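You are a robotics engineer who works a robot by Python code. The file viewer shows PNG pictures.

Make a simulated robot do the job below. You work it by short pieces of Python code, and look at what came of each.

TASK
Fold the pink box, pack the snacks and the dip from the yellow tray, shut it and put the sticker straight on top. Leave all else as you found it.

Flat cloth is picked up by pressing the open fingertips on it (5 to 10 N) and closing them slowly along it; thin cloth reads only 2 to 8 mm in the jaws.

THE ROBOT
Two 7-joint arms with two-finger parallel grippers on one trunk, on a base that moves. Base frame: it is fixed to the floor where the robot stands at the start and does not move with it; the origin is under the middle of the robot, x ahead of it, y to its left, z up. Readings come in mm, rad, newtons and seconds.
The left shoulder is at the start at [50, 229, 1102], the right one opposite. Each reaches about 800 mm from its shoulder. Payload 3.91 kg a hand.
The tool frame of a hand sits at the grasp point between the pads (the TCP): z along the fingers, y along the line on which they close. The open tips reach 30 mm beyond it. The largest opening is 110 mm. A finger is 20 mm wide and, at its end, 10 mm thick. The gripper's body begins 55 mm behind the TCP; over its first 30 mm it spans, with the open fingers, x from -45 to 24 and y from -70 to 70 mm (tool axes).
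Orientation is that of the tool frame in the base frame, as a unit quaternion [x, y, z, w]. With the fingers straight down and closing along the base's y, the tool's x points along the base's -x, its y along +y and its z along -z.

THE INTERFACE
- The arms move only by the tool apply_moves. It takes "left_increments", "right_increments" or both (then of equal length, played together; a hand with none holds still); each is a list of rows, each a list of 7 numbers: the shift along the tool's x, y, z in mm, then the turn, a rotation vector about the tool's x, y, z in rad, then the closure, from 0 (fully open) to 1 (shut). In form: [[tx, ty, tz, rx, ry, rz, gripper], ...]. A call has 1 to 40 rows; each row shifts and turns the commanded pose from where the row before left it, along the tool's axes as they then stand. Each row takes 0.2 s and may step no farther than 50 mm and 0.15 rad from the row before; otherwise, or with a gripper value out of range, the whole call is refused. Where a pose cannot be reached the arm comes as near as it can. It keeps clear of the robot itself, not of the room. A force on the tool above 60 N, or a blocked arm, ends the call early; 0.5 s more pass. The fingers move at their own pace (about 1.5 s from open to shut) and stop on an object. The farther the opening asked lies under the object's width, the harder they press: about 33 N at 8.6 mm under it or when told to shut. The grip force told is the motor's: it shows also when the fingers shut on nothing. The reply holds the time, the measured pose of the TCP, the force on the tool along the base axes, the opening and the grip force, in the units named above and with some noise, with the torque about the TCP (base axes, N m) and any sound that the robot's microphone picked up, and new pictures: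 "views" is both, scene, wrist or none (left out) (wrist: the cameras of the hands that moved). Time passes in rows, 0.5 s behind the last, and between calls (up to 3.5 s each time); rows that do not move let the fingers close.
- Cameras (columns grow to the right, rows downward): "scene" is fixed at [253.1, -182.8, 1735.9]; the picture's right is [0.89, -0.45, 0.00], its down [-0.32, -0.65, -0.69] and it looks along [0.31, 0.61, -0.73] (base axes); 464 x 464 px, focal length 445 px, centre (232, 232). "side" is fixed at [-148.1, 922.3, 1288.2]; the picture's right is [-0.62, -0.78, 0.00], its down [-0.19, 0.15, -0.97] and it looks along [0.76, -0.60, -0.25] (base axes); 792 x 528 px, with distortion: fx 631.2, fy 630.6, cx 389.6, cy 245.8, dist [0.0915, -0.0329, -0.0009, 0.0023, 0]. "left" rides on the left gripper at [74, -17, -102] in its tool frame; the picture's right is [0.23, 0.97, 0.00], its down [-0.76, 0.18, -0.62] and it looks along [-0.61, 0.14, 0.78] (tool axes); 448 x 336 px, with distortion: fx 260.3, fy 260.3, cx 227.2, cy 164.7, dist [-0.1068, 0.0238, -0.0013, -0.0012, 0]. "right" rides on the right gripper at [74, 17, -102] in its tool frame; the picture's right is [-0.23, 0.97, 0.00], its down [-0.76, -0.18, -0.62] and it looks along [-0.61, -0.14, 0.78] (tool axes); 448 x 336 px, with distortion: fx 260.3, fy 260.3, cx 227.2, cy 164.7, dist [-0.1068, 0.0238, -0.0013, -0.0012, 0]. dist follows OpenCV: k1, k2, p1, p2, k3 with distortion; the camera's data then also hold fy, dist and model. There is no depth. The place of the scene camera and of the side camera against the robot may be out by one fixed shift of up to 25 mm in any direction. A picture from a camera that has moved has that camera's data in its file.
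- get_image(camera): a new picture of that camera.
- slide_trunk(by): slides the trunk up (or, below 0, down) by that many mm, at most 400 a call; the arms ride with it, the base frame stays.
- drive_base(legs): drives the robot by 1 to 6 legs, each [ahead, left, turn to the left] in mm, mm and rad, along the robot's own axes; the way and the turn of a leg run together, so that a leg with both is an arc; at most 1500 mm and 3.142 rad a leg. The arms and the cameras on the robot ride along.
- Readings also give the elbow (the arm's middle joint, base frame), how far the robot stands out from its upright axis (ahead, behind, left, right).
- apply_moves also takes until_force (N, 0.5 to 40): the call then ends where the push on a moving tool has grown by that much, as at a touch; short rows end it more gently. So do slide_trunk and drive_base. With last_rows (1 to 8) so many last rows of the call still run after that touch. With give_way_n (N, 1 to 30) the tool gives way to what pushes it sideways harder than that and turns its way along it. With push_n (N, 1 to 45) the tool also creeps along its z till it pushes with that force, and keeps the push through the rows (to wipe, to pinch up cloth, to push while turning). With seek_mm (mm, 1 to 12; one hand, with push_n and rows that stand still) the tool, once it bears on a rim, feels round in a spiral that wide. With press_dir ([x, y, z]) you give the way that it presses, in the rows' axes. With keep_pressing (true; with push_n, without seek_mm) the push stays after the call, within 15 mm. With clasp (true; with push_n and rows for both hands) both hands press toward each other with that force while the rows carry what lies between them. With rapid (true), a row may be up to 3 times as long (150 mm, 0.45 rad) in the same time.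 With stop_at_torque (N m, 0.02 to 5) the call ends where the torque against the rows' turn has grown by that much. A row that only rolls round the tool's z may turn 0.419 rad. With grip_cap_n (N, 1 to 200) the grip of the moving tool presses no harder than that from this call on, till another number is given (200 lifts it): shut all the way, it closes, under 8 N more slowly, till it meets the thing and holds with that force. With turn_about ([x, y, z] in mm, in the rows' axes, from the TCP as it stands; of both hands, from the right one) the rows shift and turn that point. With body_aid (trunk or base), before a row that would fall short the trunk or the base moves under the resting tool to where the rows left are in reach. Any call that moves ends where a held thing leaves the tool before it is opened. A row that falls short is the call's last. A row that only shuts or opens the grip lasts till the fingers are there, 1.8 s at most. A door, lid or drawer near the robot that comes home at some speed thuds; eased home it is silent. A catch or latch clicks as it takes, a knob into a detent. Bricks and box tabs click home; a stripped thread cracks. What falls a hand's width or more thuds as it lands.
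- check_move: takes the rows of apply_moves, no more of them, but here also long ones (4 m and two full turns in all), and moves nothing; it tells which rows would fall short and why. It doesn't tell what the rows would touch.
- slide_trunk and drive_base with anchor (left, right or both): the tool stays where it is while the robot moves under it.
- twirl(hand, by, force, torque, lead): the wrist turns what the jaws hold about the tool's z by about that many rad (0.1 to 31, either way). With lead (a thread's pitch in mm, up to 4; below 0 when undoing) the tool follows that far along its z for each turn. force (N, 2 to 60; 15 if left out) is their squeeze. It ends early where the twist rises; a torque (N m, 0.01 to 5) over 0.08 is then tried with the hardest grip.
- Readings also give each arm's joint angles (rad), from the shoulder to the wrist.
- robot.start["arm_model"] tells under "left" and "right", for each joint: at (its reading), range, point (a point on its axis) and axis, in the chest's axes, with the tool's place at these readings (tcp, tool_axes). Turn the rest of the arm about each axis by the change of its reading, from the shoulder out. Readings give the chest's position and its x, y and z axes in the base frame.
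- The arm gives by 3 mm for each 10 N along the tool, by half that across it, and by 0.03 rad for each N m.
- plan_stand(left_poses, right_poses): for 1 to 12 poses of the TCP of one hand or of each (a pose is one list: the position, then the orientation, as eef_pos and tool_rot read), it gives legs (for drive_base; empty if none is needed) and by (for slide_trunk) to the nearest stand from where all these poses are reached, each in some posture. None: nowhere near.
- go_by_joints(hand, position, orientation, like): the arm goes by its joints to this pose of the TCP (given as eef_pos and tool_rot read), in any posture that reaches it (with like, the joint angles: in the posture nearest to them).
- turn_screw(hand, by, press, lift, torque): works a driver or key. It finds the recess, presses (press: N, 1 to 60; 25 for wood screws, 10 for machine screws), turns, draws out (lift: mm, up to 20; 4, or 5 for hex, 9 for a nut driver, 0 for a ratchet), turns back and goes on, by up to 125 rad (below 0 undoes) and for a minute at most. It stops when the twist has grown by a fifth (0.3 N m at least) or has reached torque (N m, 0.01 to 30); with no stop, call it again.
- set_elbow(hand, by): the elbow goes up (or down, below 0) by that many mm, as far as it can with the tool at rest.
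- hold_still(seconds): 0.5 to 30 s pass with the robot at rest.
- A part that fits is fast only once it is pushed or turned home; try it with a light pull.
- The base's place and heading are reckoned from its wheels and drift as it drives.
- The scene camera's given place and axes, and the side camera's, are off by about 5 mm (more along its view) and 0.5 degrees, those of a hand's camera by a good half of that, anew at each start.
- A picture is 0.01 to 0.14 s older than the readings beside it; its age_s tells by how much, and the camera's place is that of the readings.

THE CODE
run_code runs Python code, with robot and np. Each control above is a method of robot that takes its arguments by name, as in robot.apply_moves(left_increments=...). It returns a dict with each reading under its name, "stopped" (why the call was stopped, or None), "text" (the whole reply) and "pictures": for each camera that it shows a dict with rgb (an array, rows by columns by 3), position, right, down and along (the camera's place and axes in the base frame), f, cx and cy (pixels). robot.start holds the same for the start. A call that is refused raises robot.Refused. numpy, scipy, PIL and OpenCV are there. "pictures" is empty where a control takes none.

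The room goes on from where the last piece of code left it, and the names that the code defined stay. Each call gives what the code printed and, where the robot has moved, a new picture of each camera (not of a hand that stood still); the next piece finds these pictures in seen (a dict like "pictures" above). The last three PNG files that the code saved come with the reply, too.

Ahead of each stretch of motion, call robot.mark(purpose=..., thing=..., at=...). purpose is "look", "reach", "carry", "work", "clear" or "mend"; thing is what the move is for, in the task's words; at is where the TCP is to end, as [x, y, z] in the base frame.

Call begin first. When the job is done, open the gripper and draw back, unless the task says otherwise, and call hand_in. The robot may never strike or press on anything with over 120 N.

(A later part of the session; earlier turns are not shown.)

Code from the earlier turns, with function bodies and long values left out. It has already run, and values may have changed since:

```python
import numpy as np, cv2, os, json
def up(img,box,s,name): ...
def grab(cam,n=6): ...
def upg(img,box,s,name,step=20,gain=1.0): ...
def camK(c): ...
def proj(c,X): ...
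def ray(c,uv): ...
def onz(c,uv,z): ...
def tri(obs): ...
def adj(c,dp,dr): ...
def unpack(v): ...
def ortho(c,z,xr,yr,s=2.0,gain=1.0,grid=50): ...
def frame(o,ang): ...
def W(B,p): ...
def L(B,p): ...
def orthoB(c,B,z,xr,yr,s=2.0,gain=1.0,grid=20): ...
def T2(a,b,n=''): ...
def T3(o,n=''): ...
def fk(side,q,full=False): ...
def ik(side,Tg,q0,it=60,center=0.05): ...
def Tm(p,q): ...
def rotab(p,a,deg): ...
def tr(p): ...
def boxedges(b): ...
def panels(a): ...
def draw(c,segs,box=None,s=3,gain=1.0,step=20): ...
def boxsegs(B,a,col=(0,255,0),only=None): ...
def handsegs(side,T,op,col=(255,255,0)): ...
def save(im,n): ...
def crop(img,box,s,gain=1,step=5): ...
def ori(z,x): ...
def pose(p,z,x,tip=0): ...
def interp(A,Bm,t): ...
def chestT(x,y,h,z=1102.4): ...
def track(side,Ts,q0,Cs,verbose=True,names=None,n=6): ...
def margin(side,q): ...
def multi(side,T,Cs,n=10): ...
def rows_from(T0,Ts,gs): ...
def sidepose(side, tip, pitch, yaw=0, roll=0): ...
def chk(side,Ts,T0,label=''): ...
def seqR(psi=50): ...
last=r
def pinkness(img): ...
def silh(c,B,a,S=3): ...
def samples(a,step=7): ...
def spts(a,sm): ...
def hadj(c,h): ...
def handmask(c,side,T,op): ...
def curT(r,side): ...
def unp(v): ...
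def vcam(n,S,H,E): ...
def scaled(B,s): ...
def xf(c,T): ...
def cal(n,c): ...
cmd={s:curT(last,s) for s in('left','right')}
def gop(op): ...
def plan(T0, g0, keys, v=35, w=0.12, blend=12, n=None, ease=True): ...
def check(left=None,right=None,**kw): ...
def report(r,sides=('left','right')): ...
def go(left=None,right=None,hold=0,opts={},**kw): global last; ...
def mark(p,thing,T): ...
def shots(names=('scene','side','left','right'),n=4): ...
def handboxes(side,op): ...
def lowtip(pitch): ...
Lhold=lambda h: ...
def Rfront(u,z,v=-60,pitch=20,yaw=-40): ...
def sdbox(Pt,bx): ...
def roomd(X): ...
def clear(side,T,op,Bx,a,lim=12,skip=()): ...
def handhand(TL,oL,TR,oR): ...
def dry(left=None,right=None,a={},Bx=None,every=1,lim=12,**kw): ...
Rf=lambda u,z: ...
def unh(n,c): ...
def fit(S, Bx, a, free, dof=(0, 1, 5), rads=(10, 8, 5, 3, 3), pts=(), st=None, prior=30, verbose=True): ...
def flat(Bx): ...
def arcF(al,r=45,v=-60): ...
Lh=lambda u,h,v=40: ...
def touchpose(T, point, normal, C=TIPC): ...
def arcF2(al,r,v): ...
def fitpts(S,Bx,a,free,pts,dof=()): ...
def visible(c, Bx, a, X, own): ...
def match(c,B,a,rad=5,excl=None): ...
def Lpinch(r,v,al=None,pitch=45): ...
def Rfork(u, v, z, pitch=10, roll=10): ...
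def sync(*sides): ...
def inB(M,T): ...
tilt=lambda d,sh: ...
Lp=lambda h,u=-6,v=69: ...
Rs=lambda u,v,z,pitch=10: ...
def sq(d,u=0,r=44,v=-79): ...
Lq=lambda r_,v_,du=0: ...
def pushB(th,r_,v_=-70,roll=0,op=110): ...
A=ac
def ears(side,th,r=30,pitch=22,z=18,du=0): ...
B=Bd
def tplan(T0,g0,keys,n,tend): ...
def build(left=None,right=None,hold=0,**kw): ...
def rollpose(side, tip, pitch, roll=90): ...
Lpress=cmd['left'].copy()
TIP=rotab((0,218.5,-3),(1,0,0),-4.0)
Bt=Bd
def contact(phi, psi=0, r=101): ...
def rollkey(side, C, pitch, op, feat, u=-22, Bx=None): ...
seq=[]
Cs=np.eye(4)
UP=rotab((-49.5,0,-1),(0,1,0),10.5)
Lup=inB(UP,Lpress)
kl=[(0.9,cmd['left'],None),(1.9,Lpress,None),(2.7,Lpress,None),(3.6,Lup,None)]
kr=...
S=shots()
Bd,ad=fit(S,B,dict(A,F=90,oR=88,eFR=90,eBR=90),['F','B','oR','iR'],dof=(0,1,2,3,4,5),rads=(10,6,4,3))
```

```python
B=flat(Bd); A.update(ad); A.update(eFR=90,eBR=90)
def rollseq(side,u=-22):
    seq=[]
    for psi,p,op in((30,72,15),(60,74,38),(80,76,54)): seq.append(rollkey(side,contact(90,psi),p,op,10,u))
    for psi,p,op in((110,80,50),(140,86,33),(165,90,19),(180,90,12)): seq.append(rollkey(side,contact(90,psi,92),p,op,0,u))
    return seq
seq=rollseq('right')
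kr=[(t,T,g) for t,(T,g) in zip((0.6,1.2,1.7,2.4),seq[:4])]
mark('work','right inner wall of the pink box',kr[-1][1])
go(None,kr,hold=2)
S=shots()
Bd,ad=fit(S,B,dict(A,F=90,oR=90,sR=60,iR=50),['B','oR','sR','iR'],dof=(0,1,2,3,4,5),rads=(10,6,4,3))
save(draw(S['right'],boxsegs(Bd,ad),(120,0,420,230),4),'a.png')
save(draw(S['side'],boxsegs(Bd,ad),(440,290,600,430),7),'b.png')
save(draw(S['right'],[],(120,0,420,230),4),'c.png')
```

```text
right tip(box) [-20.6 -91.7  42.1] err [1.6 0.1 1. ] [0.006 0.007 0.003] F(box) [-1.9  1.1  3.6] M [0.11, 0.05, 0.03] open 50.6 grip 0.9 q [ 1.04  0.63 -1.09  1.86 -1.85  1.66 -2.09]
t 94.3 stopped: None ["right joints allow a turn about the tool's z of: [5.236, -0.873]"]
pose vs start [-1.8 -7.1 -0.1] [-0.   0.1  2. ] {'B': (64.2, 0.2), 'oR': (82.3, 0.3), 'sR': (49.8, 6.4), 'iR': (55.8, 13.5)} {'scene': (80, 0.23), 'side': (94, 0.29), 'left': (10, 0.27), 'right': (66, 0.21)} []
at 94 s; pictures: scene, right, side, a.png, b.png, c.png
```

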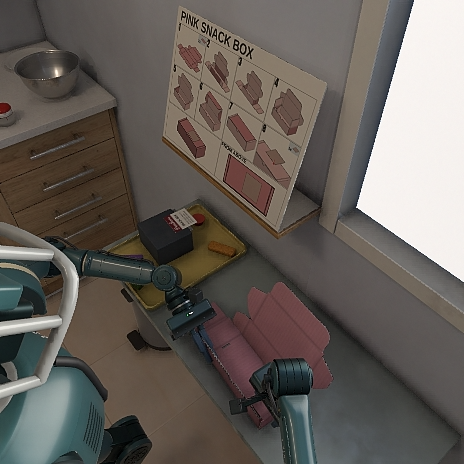

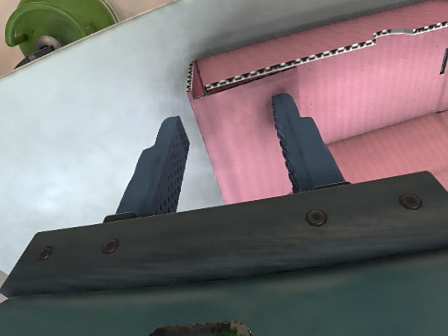

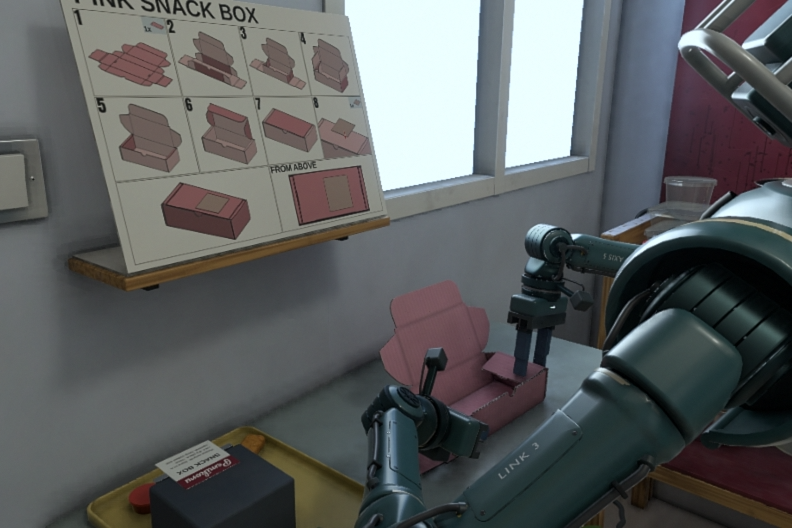

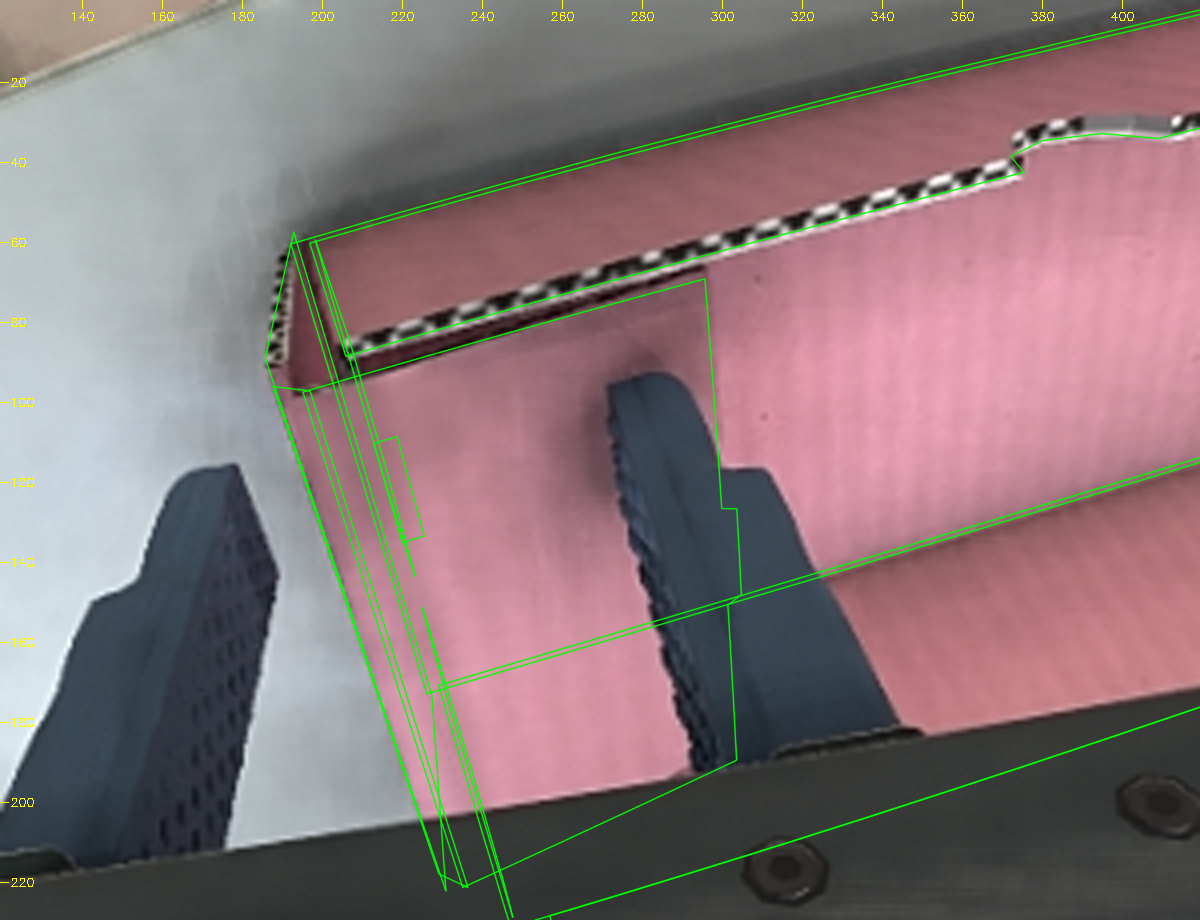

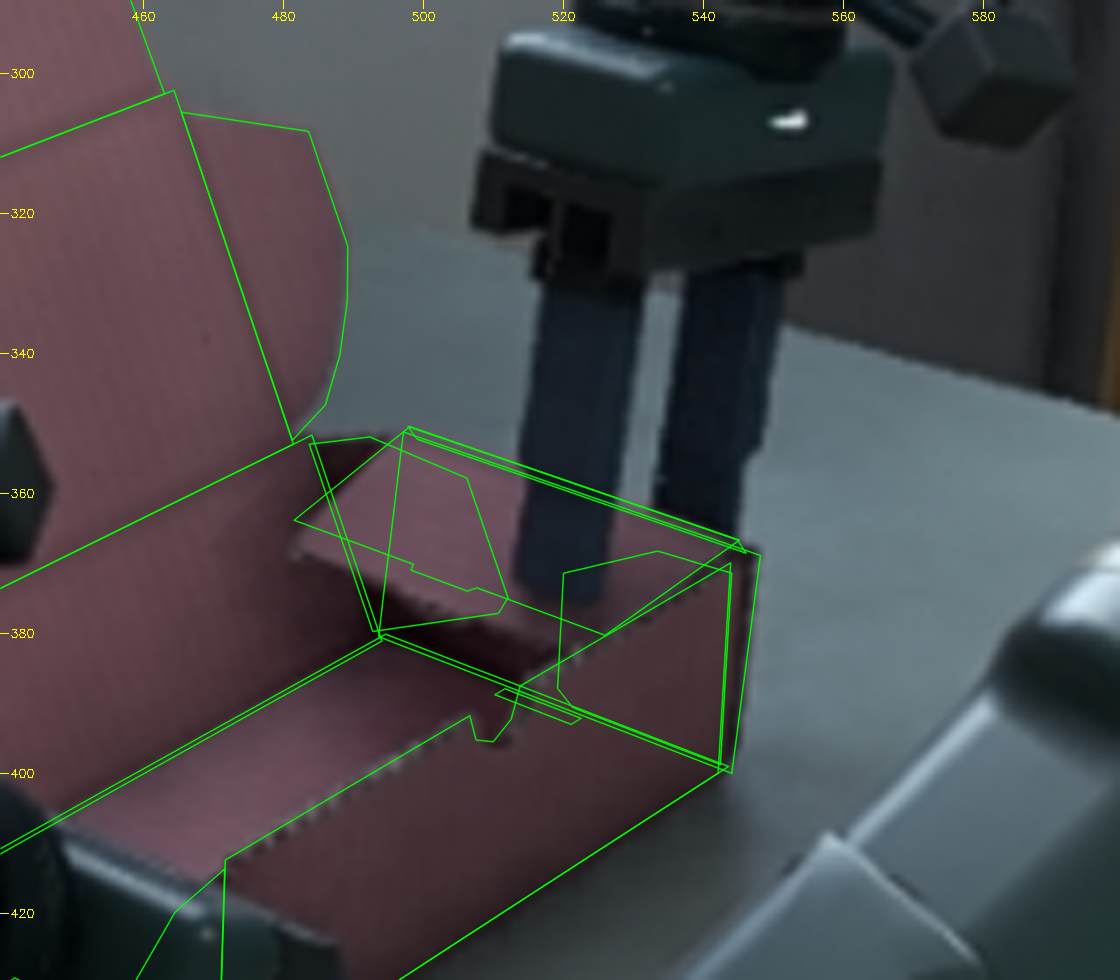

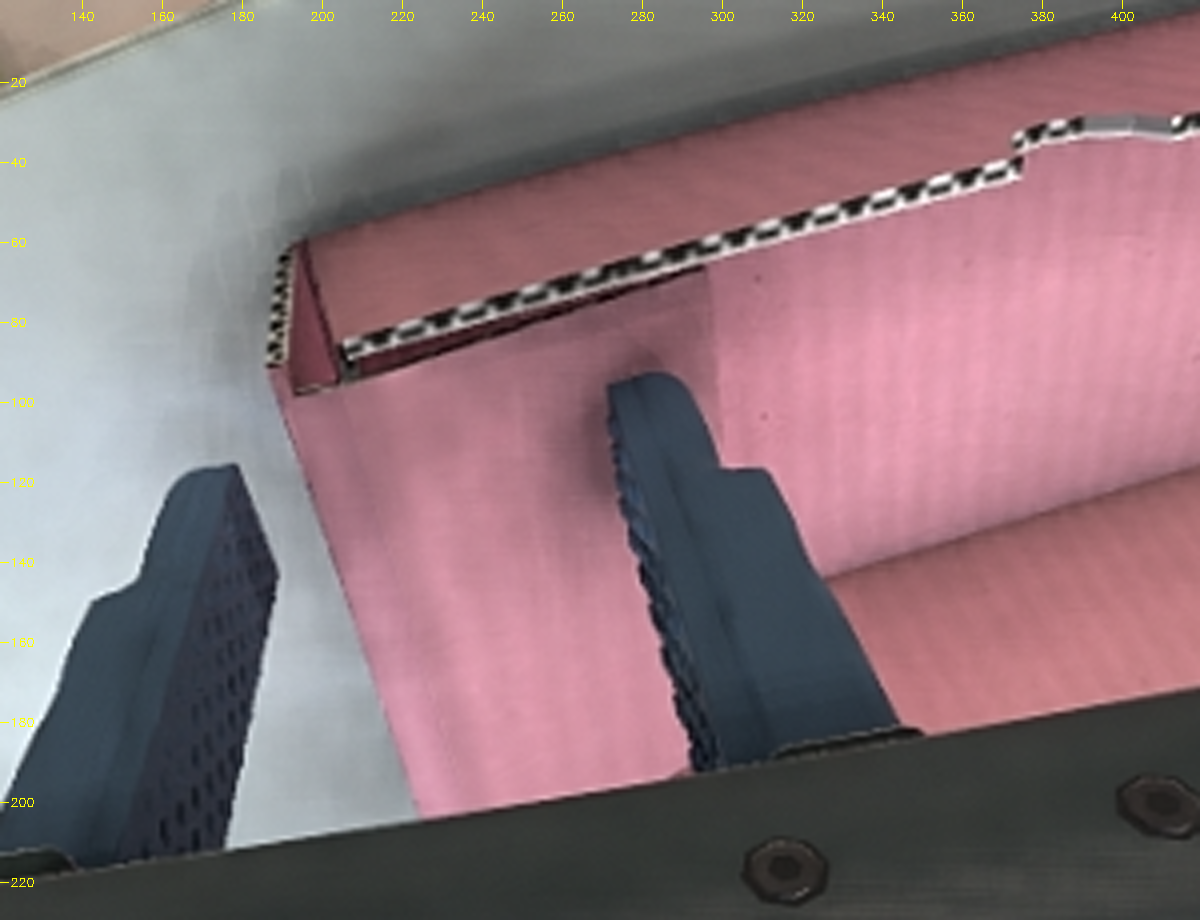

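```python
B=flat(Bd)
seq=rollseq('right')
Tend=B@rollpose('right',(-22,-99.8,22),90)
kr=[(0.7,*seq[4]),(1.3,seq[5][0],gop(18)),(2.0,Tend,gop(8))]
mark('work','right inner wall of the pink box',Tend)
go(None,kr,hold=3)
S=shots()
Bd,ad=fit(S,B,dict(A,F=90,oR=90,sR=70,iR=108),['B','oR','sR','iR'],dof=(0,1,2,3,4,5),rads=(10,6,4,3))
save(draw(S['right'],boxsegs(Bd,ad),(150,20,330,220),5),'a.png')
save(draw(S['side'],[],(440,290,600,430),7,1.5),'b.png')
save(draw(S['right'],[],(150,20,330,220),5),'c.png')
```

```text
right tip(box) [-21.9 -98.9  27.9] err [-0.1  0.8  5.9] [ 0.004 -0.002  0.002] F(box) [-2.7 -0.1 12.4] M [0.02, 0.07, -0.03] open 10.8 grip 6.9 q [ 1.08  0.56 -1.19  1.82 -1.95  1.76 -2.03]
t 97.1 stopped: None ["right joints allow a turn about the tool's z of: [5.061, -1.047]"]
pose vs start [-2.1 -6.9 -0.2] [-0.1  0.1  1.9] {'B': (64.1, 0.1), 'oR': (90.4, 0.5), 'sR': (35.6, 6.6), 'iR': (102.3, 26.3)} {'scene': (95, 0.25), 'side': (99, 0.27), 'left': (10, 0.24), 'right': (41, 0.25)} []
at 97 s; pictures: scene, right, side, a.png, b.png, c.png
```

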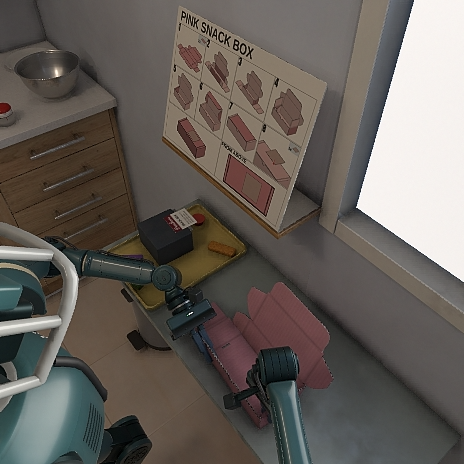

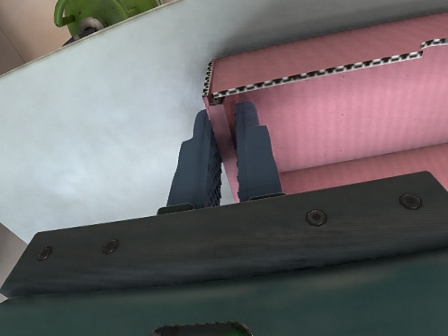

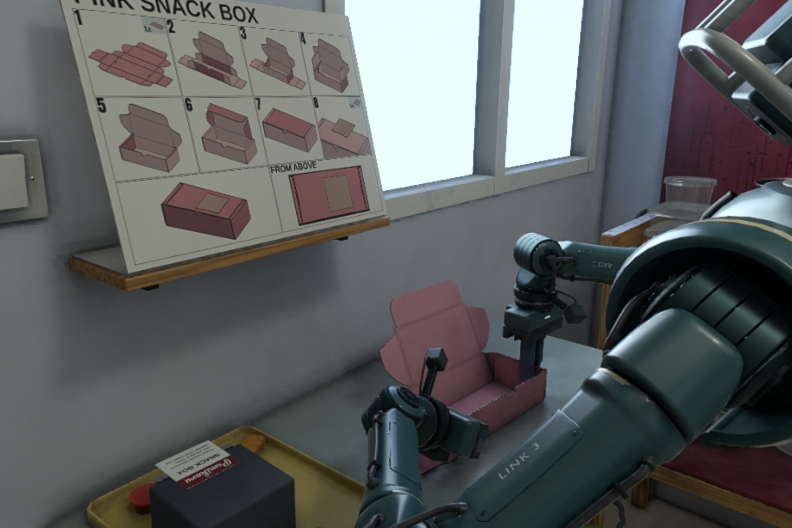

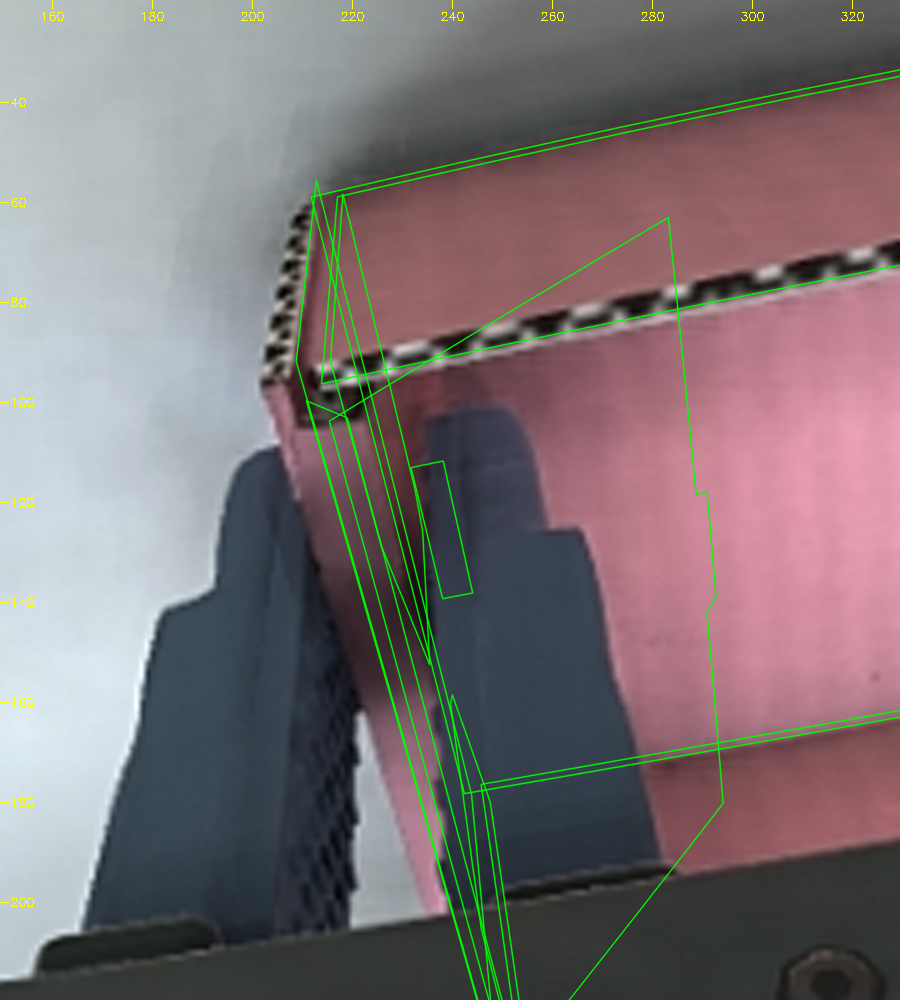

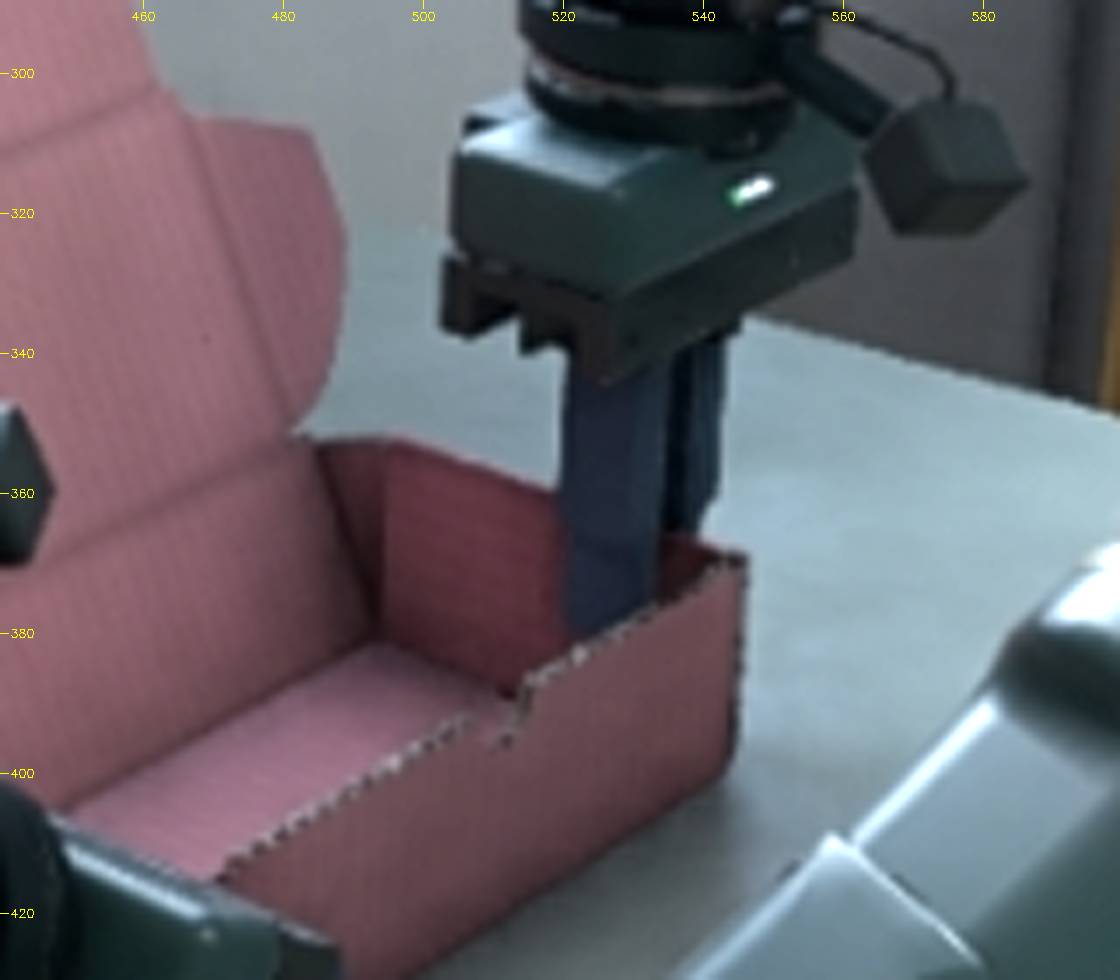

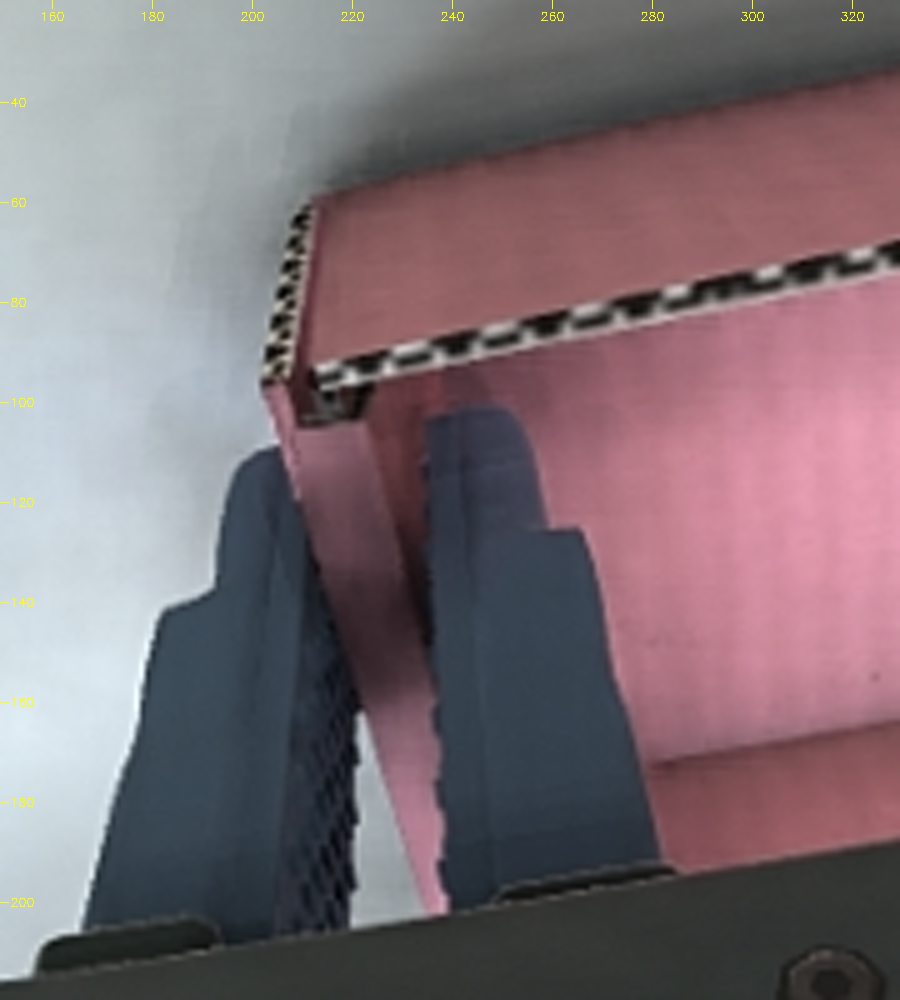

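```python
c=S['right']
im=draw(c,[],(195,80,265,140),14,1.2,step=10); save(im,'a.png')
for uv in[(238,96),(238.5,103)]:
    for z in (0,2): print(uv,z,L(B,onz(c,uv,B[2,3]+z)).round(1))
def onu(c,uv,u,Bx=None):
    Bx=B if Bx is None else Bx
    P0=onz(c,uv,Bx[2,3]); P1=onz(c,uv,Bx[2,3]+50); a,b=L(Bx,P0).ravel(),L(Bx,P1).ravel(); t=(u-a[0])/(b[0]-a[0]); return a+t*(b-a)
for uv in[(209,104.5),(222,103.3),(202,96),(206.5,95.5)]: print(uv,onu(c,uv,-47 if uv[1]>100 else -51).round(1))
for s_ in (40,60,90):
    a=dict(A,F=90,oR=90,sR=s_,iR=176-s_); P=panels(a)
    print(s_,P['iR'][[0,7,5]].round(1).tolist(),proj(c,W(B,P['iR'][[0,7]])).round(1).tolist())
save(draw(S['left'],boxsegs(B,A),None,2),'b.png')
```

```text
(238, 96) 0 [-22.7 -92.1   0. ]
(238, 96) 2 [-23.6 -92.    2. ]
(238.5, 103) 0 [-17.7 -92.8   0. ]
(238.5, 103) 2 [-18.7 -92.7   2. ]
(209, 104.5) [ -47.  -102.2   57.2]
(222, 103.3) [-47.  -96.4  58.8]
(202, 96) [ -51.  -104.3   56. ]
(206.5, 95.5) [ -51.  -102.2   56.6]
40 [[-47.0, -99.8, 58.9], [-44.0, -96.1, 5.0], [-8.0, -95.9, 2.5]] [[214.1, 105.1], [224.7, 68.5]]
60 [[-47.0, -98.4, 57.2], [-44.0, -94.6, 3.3], [-8.0, -94.4, 0.8]] [[217.6, 102.7], [227.1, 67.1]]
90 [[-47.0, -97.5, 53.9], [-44.0, -93.7, 0.1], [-8.0, -93.6, -2.4]] [[219.7, 99.0], [228.4, 65.0]]
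at 97 s; pictures: a.png, b.png
```

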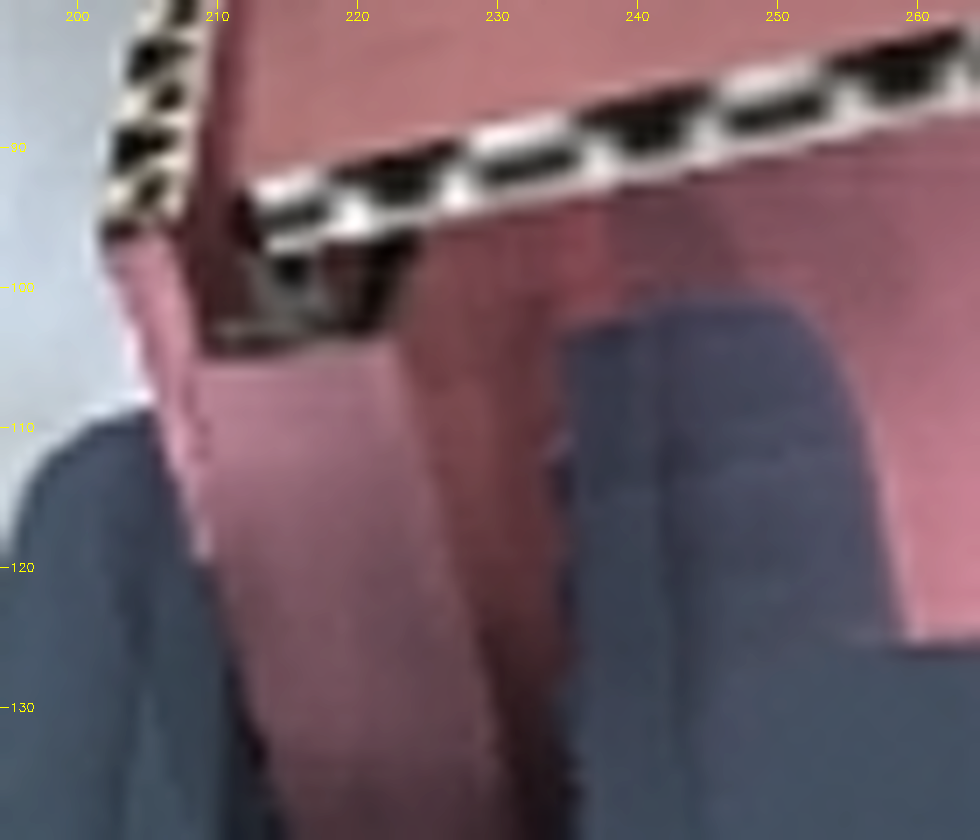

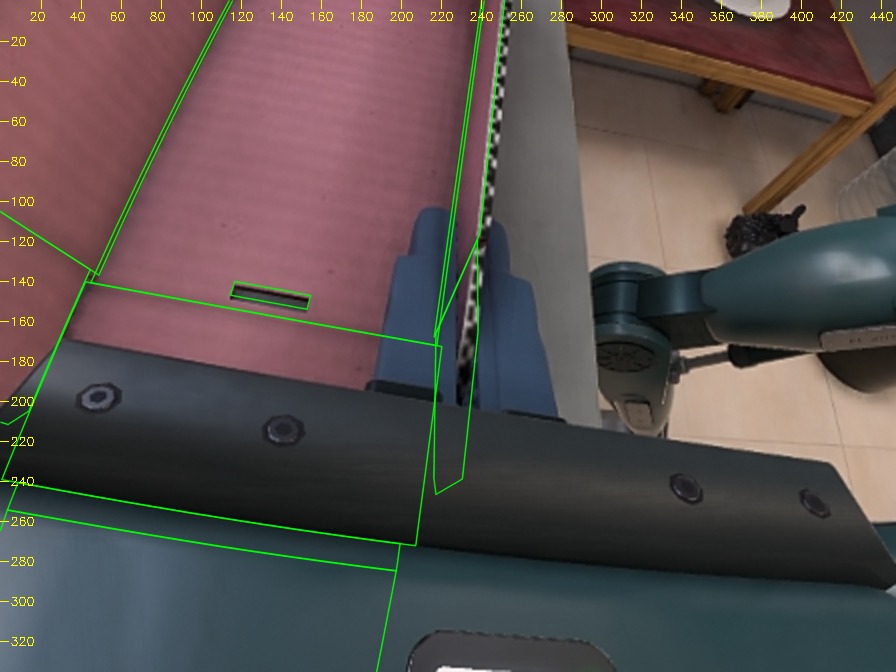

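```python
A.update(F=90,B=64,oR=90,sR=72,iR=104,eFR=90,eBR=90)
def Lpad(p,op,yaw,pitch=22):
    y=np.radians(yaw); c=np.array(p,float)+op/2*np.array([np.cos(y),np.sin(y),0])
    return B@sidepose('left',c,pitch,yaw),gop(op)
print(L(B,W(cmd['left'],[0,0,30])).round(1),(B[:3,:3].T@cmd['left'][:3,:3]).round(2))
kl=[(0.4,*Lpad((-55,77,15),12,0,27)),(1.2,*Lpad((-57,110,21),45,7,24)),(1.9,*Lpad((-51,133,22),80,16)),(2.7,*Lpad((-26,129,22),110,17))]
kl2=[(0.8,*Lpad((-27,127,23),110,1)),(1.8,*Lpad((-44,126,30),88,0))]
P=build(kl)
for T,g in list(zip(*P['left']))[1::2]: print(L(B,W(T,[0,0,30])).round(0),round(110*(1-g)),clear('left',T,110*(1-g),B,A,6))
check(kl+[(k[0]+2.7,)+k[1:] for k in kl2])
```

```text
[-49.7  74.1  11. ] [[-0.01 -1.   -0.  ]
 [-0.46  0.   -0.89]
 [ 0.89 -0.   -0.46]]
[-49.  77.  15.] 12 [(1.5, 'f+2', 'eFL'), (4.3, 'f+3', 'eFL'), (5.2, 'f-', 'F'), (5.2, 'f-', 'eFL'), (5.2, 'f-2', 'F'), (5.2, 'f-2', 'eFL')]
[-44.  90.  18.] 26 [(6.0, 'f+2', 'eFL')]
[-36. 111.  21.] 43 []
[-25. 131.  22.] 62 [(3.7, 'f+', 'eFL'), (5.7, 'f+2', 'eFL')]
[-12. 144.  22.] 81 [(-1.2, 'f+', 'eFL')]
[ 11. 146.  22.] 100 [(1.5, 'f+2', 'eFL'), (2.0, 'f+', 'eFL'), (2.7, 'wrist', 'disp')]
[ 27. 145.  22.] 110 [(-0.4, 'wrist', 'disp')]
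23 rows: every row is in reach
at 97 s; pictures: scene, side
```

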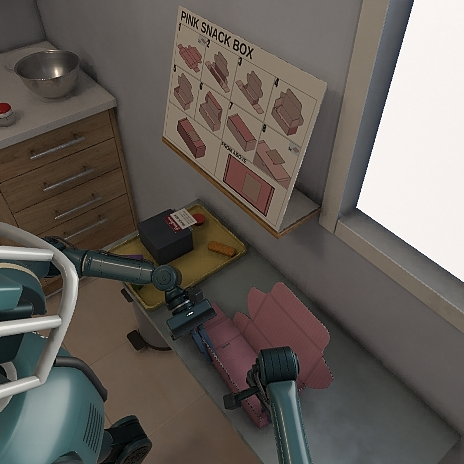

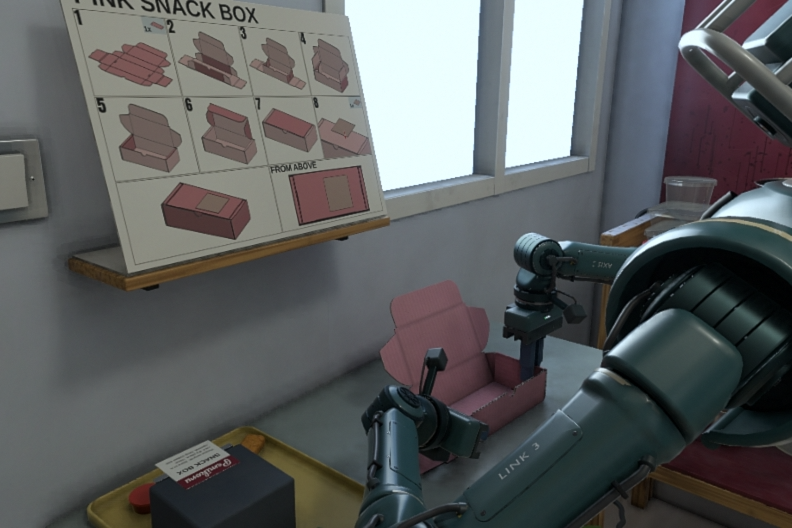

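```python
kl=[(0.4,*Lpad((-55,77,15),12,0,27)),(1.2,*Lpad((-58,111,21),45,7,30)),(1.9,*Lpad((-52,135,22),80,16,33)),(2.7,*Lpad((-27,132,22),110,17,34))]
P=build(kl)
for T,g in list(zip(*P['left']))[7::2]: print(L(B,W(T,[0,0,30])).round(0),round(110*(1-g)),clear('left',T,110*(1-g),B,A,25,skip=('eFL','F','oL','sL','iL','base')))
mark('work','left ears of the pink box',kl[-1][1])
go(kl,None,hold=2)
report(last,['right'])
S=shots()
Bd,ad=fit(S,B,dict(A,eFL=40),['F','B','eFL','eBL'],dof=(0,1,5),rads=(10,6,4,3))
save(draw(S['left'],boxsegs(Bd,ad),None,2,1.4),'a.png')
save(draw(S['scene'],boxsegs(Bd,ad),(150,260,400,464),4,1.4),'c.png')
```

```text
[-26. 133.  22.] 62 [(16.0, 'f-', 'table'), (16.1, 'f+', 'table')]
[-13. 146.  22.] 81 [(16.5, 'f+', 'table'), (16.5, 'f-', 'table')]
[ 10. 148.  22.] 100 [(12.5, 'f-', 'eBL'), (16.5, 'f+', 'table'), (16.6, 'f-', 'table')]
[ 26. 148.  22.] 110 [(16.6, 'f+', 'table'), (16.6, 'f-', 'table'), (20.1, 'f-', 'eBL')]
left tip(box) [ 26.5 149.7  24.5] err [0.7 1.7 2.6] [0.001 0.001 0.   ] F(box) [-1.2  0.3  0. ] M [-0.03, 0.04, -0.09] open 109.9 grip 0.7 q [ 0.55  0.96 -0.82  1.81  1.74 -0.79  2.24]
t 100.9 stopped: None ["left joints allow a turn about the tool's z of: [5.236, -0.698]"]
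right tip(box) [-20.2 -97.8  27.1] err [1.4 2.2 5.1] [ 0.002 -0.004 -0.004] F(box) [ 1.2 -0.3  9.3] M [0.01, -0.07, -0.16] open 10.1 grip 6.3 q [ 1.08  0.56 -1.19  1.82 -1.95  1.76 -2.03]
t 100.9 stopped: None ["left joints allow a turn about the tool's z of: [5.236, -0.698]"]
pose vs start [ 3.9 -6.9  0. ] [ 0.  0. -1.] {'F': (90.5, 0.2), 'B': (64.4, 0.1), 'eFL': (24.9, 0.5), 'eBL': (-0.1, 0.6)} {'scene': (113, 0.25), 'side': (140, 0.48), 'left': (40, 0.5), 'right': (41, 0.63)} []
at 101 s; pictures: scene, left, side, a.png, c.png
```

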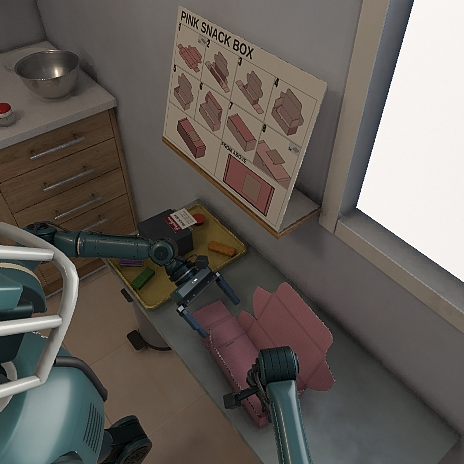

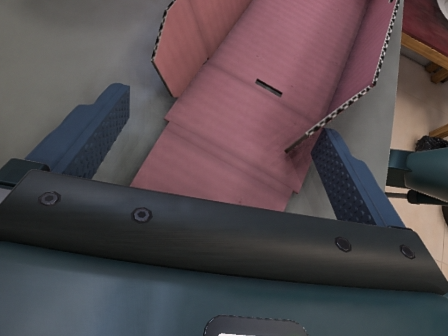

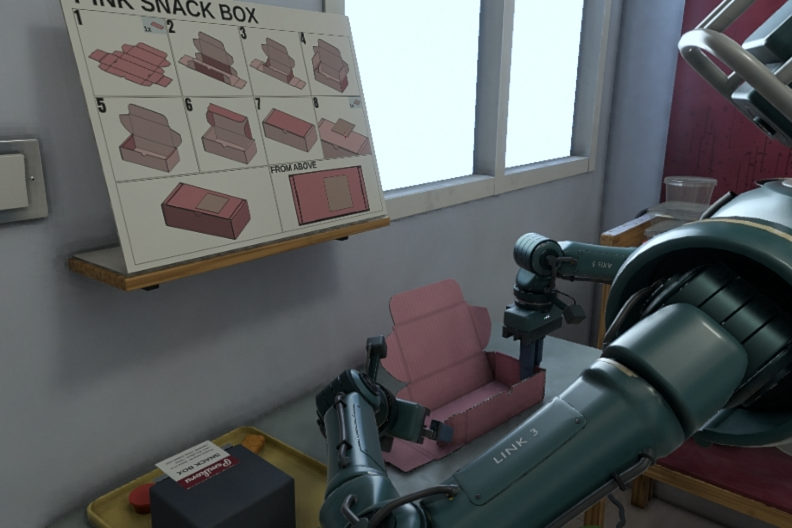

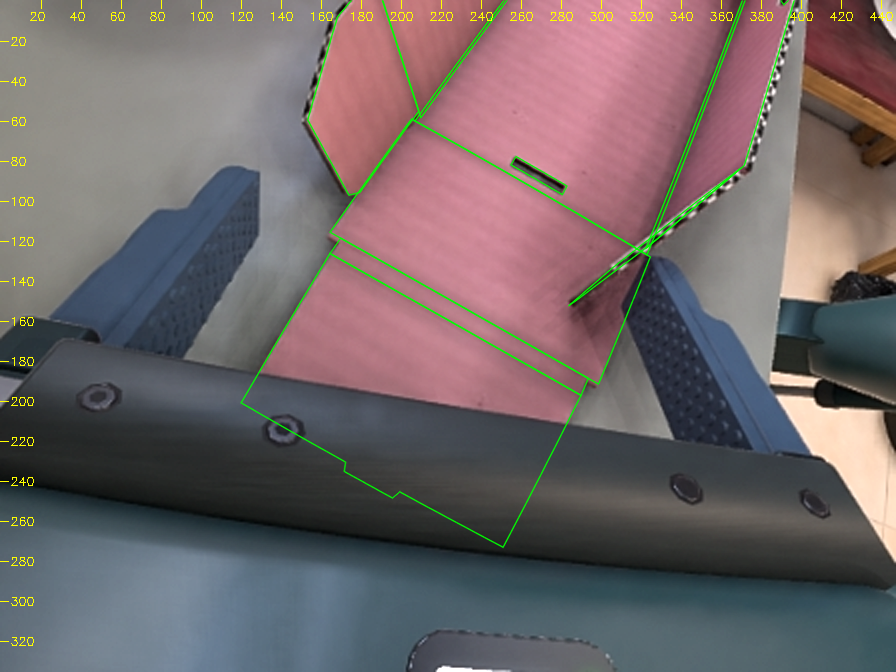

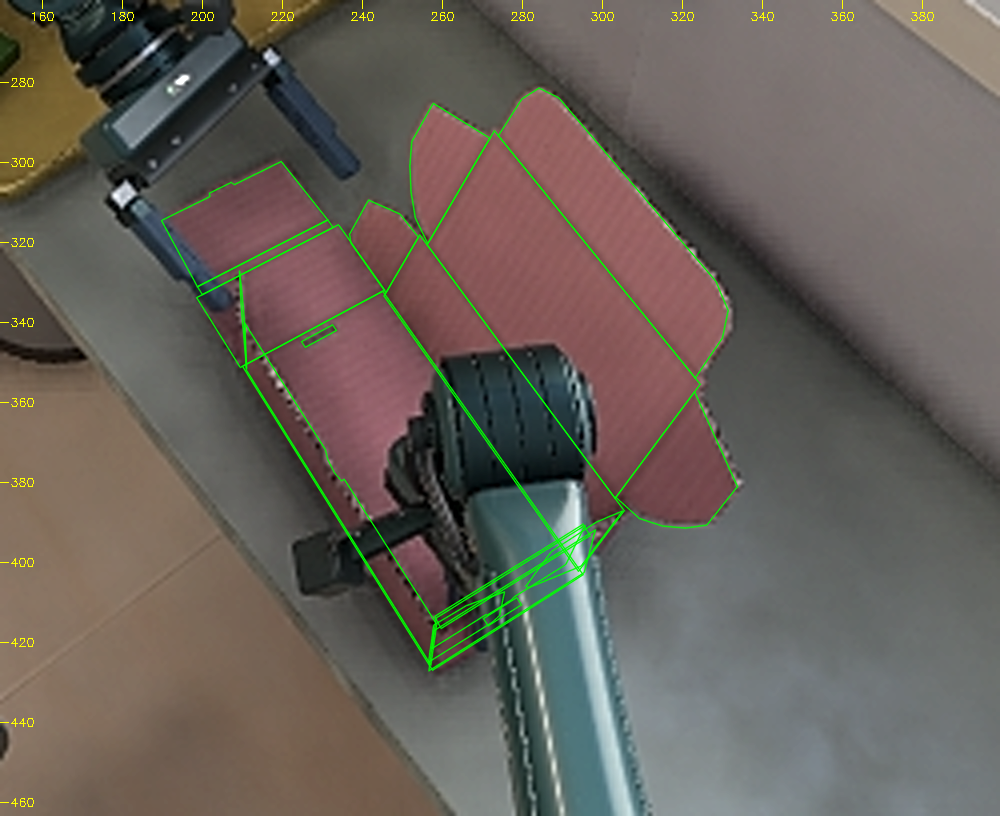

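```python
Bn=Bd
kl=[(0.45,*Lpad((-23,130,21),110,9,34)),(0.9,*Lpad((-24,127,22),110,0,34)),(2.1,*Lpad((-44,128,28),88,0,32))]
P=build(kl)
for T,g in list(zip(*P['left'])): 
    op=110*(1-g); print(L(Bn,W(T,[[10,-op/2,30],[10,op/2,30]])).round(0).tolist(),round(op),clear('left',T,op,Bn,ad,25,skip=('eFL','F','oL','sL','iL','base'))[:3])
```

```text
[[68.0, 158.0, 30.0], [-36.0, 124.0, 30.0]] 110 [(13.2, 'f-', 'eBL'), (16.2, 'f+', 'table'), (16.2, 'f-', 'table')]
[[73.0, 149.0, 29.0], [-34.0, 123.0, 29.0]] 110 [(9.1, 'f-', 'eBL'), (15.6, 'f+', 'table'), (15.6, 'f-', 'table')]
[[74.0, 139.0, 29.0], [-35.0, 122.0, 29.0]] 110 [(8.0, 'f-', 'eBL'), (15.6, 'f+', 'table'), (15.7, 'f-', 'table')]
[[74.0, 129.0, 30.0], [-36.0, 120.0, 30.0]] 110 [(6.8, 'f-', 'eBL'), (11.2, 'f-2', 'eBL'), (16.1, 'f+', 'table')]
[[74.0, 125.0, 30.0], [-36.0, 120.0, 31.0]] 110 [(5.8, 'f-', 'eBL'), (9.2, 'f-2', 'eBL'), (16.7, 'f-', 'table')]
[[69.0, 124.0, 31.0], [-38.0, 119.0, 32.0]] 108 [(1.4, 'f-', 'eBL'), (6.1, 'f-2', 'eBL'), (17.6, 'f-', 'table')]
[[61.0, 124.0, 33.0], [-42.0, 119.0, 33.0]] 103 [(-4.9, 'f-', 'eBL'), (5.9, 'f-2', 'eBL'), (18.7, 'f-', 'table')]
[[51.0, 124.0, 34.0], [-47.0, 119.0, 34.0]] 98 [(-1.4, 'f-', 'eBL'), (7.0, 'f-2', 'eBL'), (20.0, 'f-', 'table')]
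[[42.0, 124.0, 35.0], [-51.0, 120.0, 35.0]] 93 [(5.9, 'f-', 'eBL'), (12.9, 'f-2', 'eBL'), (21.2, 'f-', 'table')]
[[35.0, 124.0, 36.0], [-55.0, 120.0, 36.0]] 89 [(12.8, 'f-', 'eBL'), (18.8, 'f-2', 'eBL'), (22.0, 'f-', 'table')]
[[32.0, 124.0, 36.0], [-56.0, 120.0, 36.0]] 88 [(15.5, 'f-', 'eBL'), (21.1, 'f-2', 'eBL'), (22.4, 'f+', 'table')]
at 101 s; pictures: none, as the robot has not moved
```

```python
kl[-1]=(2.1,*Lpad((-41,128,29),88,0,32))
mark('work','left ears of the pink box',kl[-1][1])
go(kl,None,hold=2)
report(last,['right'])
S=shots()
Bd,ad=fit(S,interp(B,Bn,0.4),dict(A,F=91,B=88,eFL=20,eBL=15),['F','B','eFL','eBL','Lid'],dof=(0,1,5),rads=(10,6,4,3))
save(draw(S['left'],boxsegs(Bd,ad),None,2,1.4),'a.png')
save(draw(S['side'],boxsegs(Bd,ad),(380,250,620,470),4,1.4),'b.png')
save(draw(S['right'],[],(150,20,330,220),5),'c.png')
```

```text
left tip(box) [  4.7 128.9  29.1] err [1.3 1.1 0.2] [ 0.004 -0.005  0.005] F(box) [0.6 0.8 0.5] M [0.0, 0.01, 0.06] open 88.2 grip 1.2 q [ 0.62  0.87 -0.82  1.7   1.92 -1.04  1.96]
t 104.3 stopped: None ["left joints allow a turn about the tool's z of: [4.887, -1.047]"]
right tip(box) [-21.1 -99.3  23.5] err [0.9 0.6 1.5] [0.002 0.002 0.004] F(box) [-0.5 -0.7  4.3] M [0.09, 0.03, 0.07] open 9.2 grip 3.3 q [ 1.08  0.56 -1.2   1.82 -1.95  1.76 -2.04]
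t 104.3 stopped: None ["left joints allow a turn about the tool's z of: [4.887, -1.047]"]
pose vs start [-2.4 -5.8  0. ] [0.  0.  2.5] {'F': (90.3, 0.1), 'B': (87.4, 1.2), 'eFL': (28.6, 1.1), 'eBL': (-3.9, 2.8), 'Lid': (-6.8, 2.0)} {'scene': (35, 0.23), 'side': (90, 0.76), 'left': (17, 0.42), 'right': (41, 0.21)} []
at 104 s; pictures: scene, right, left, side, a.png, b.png, c.png
```

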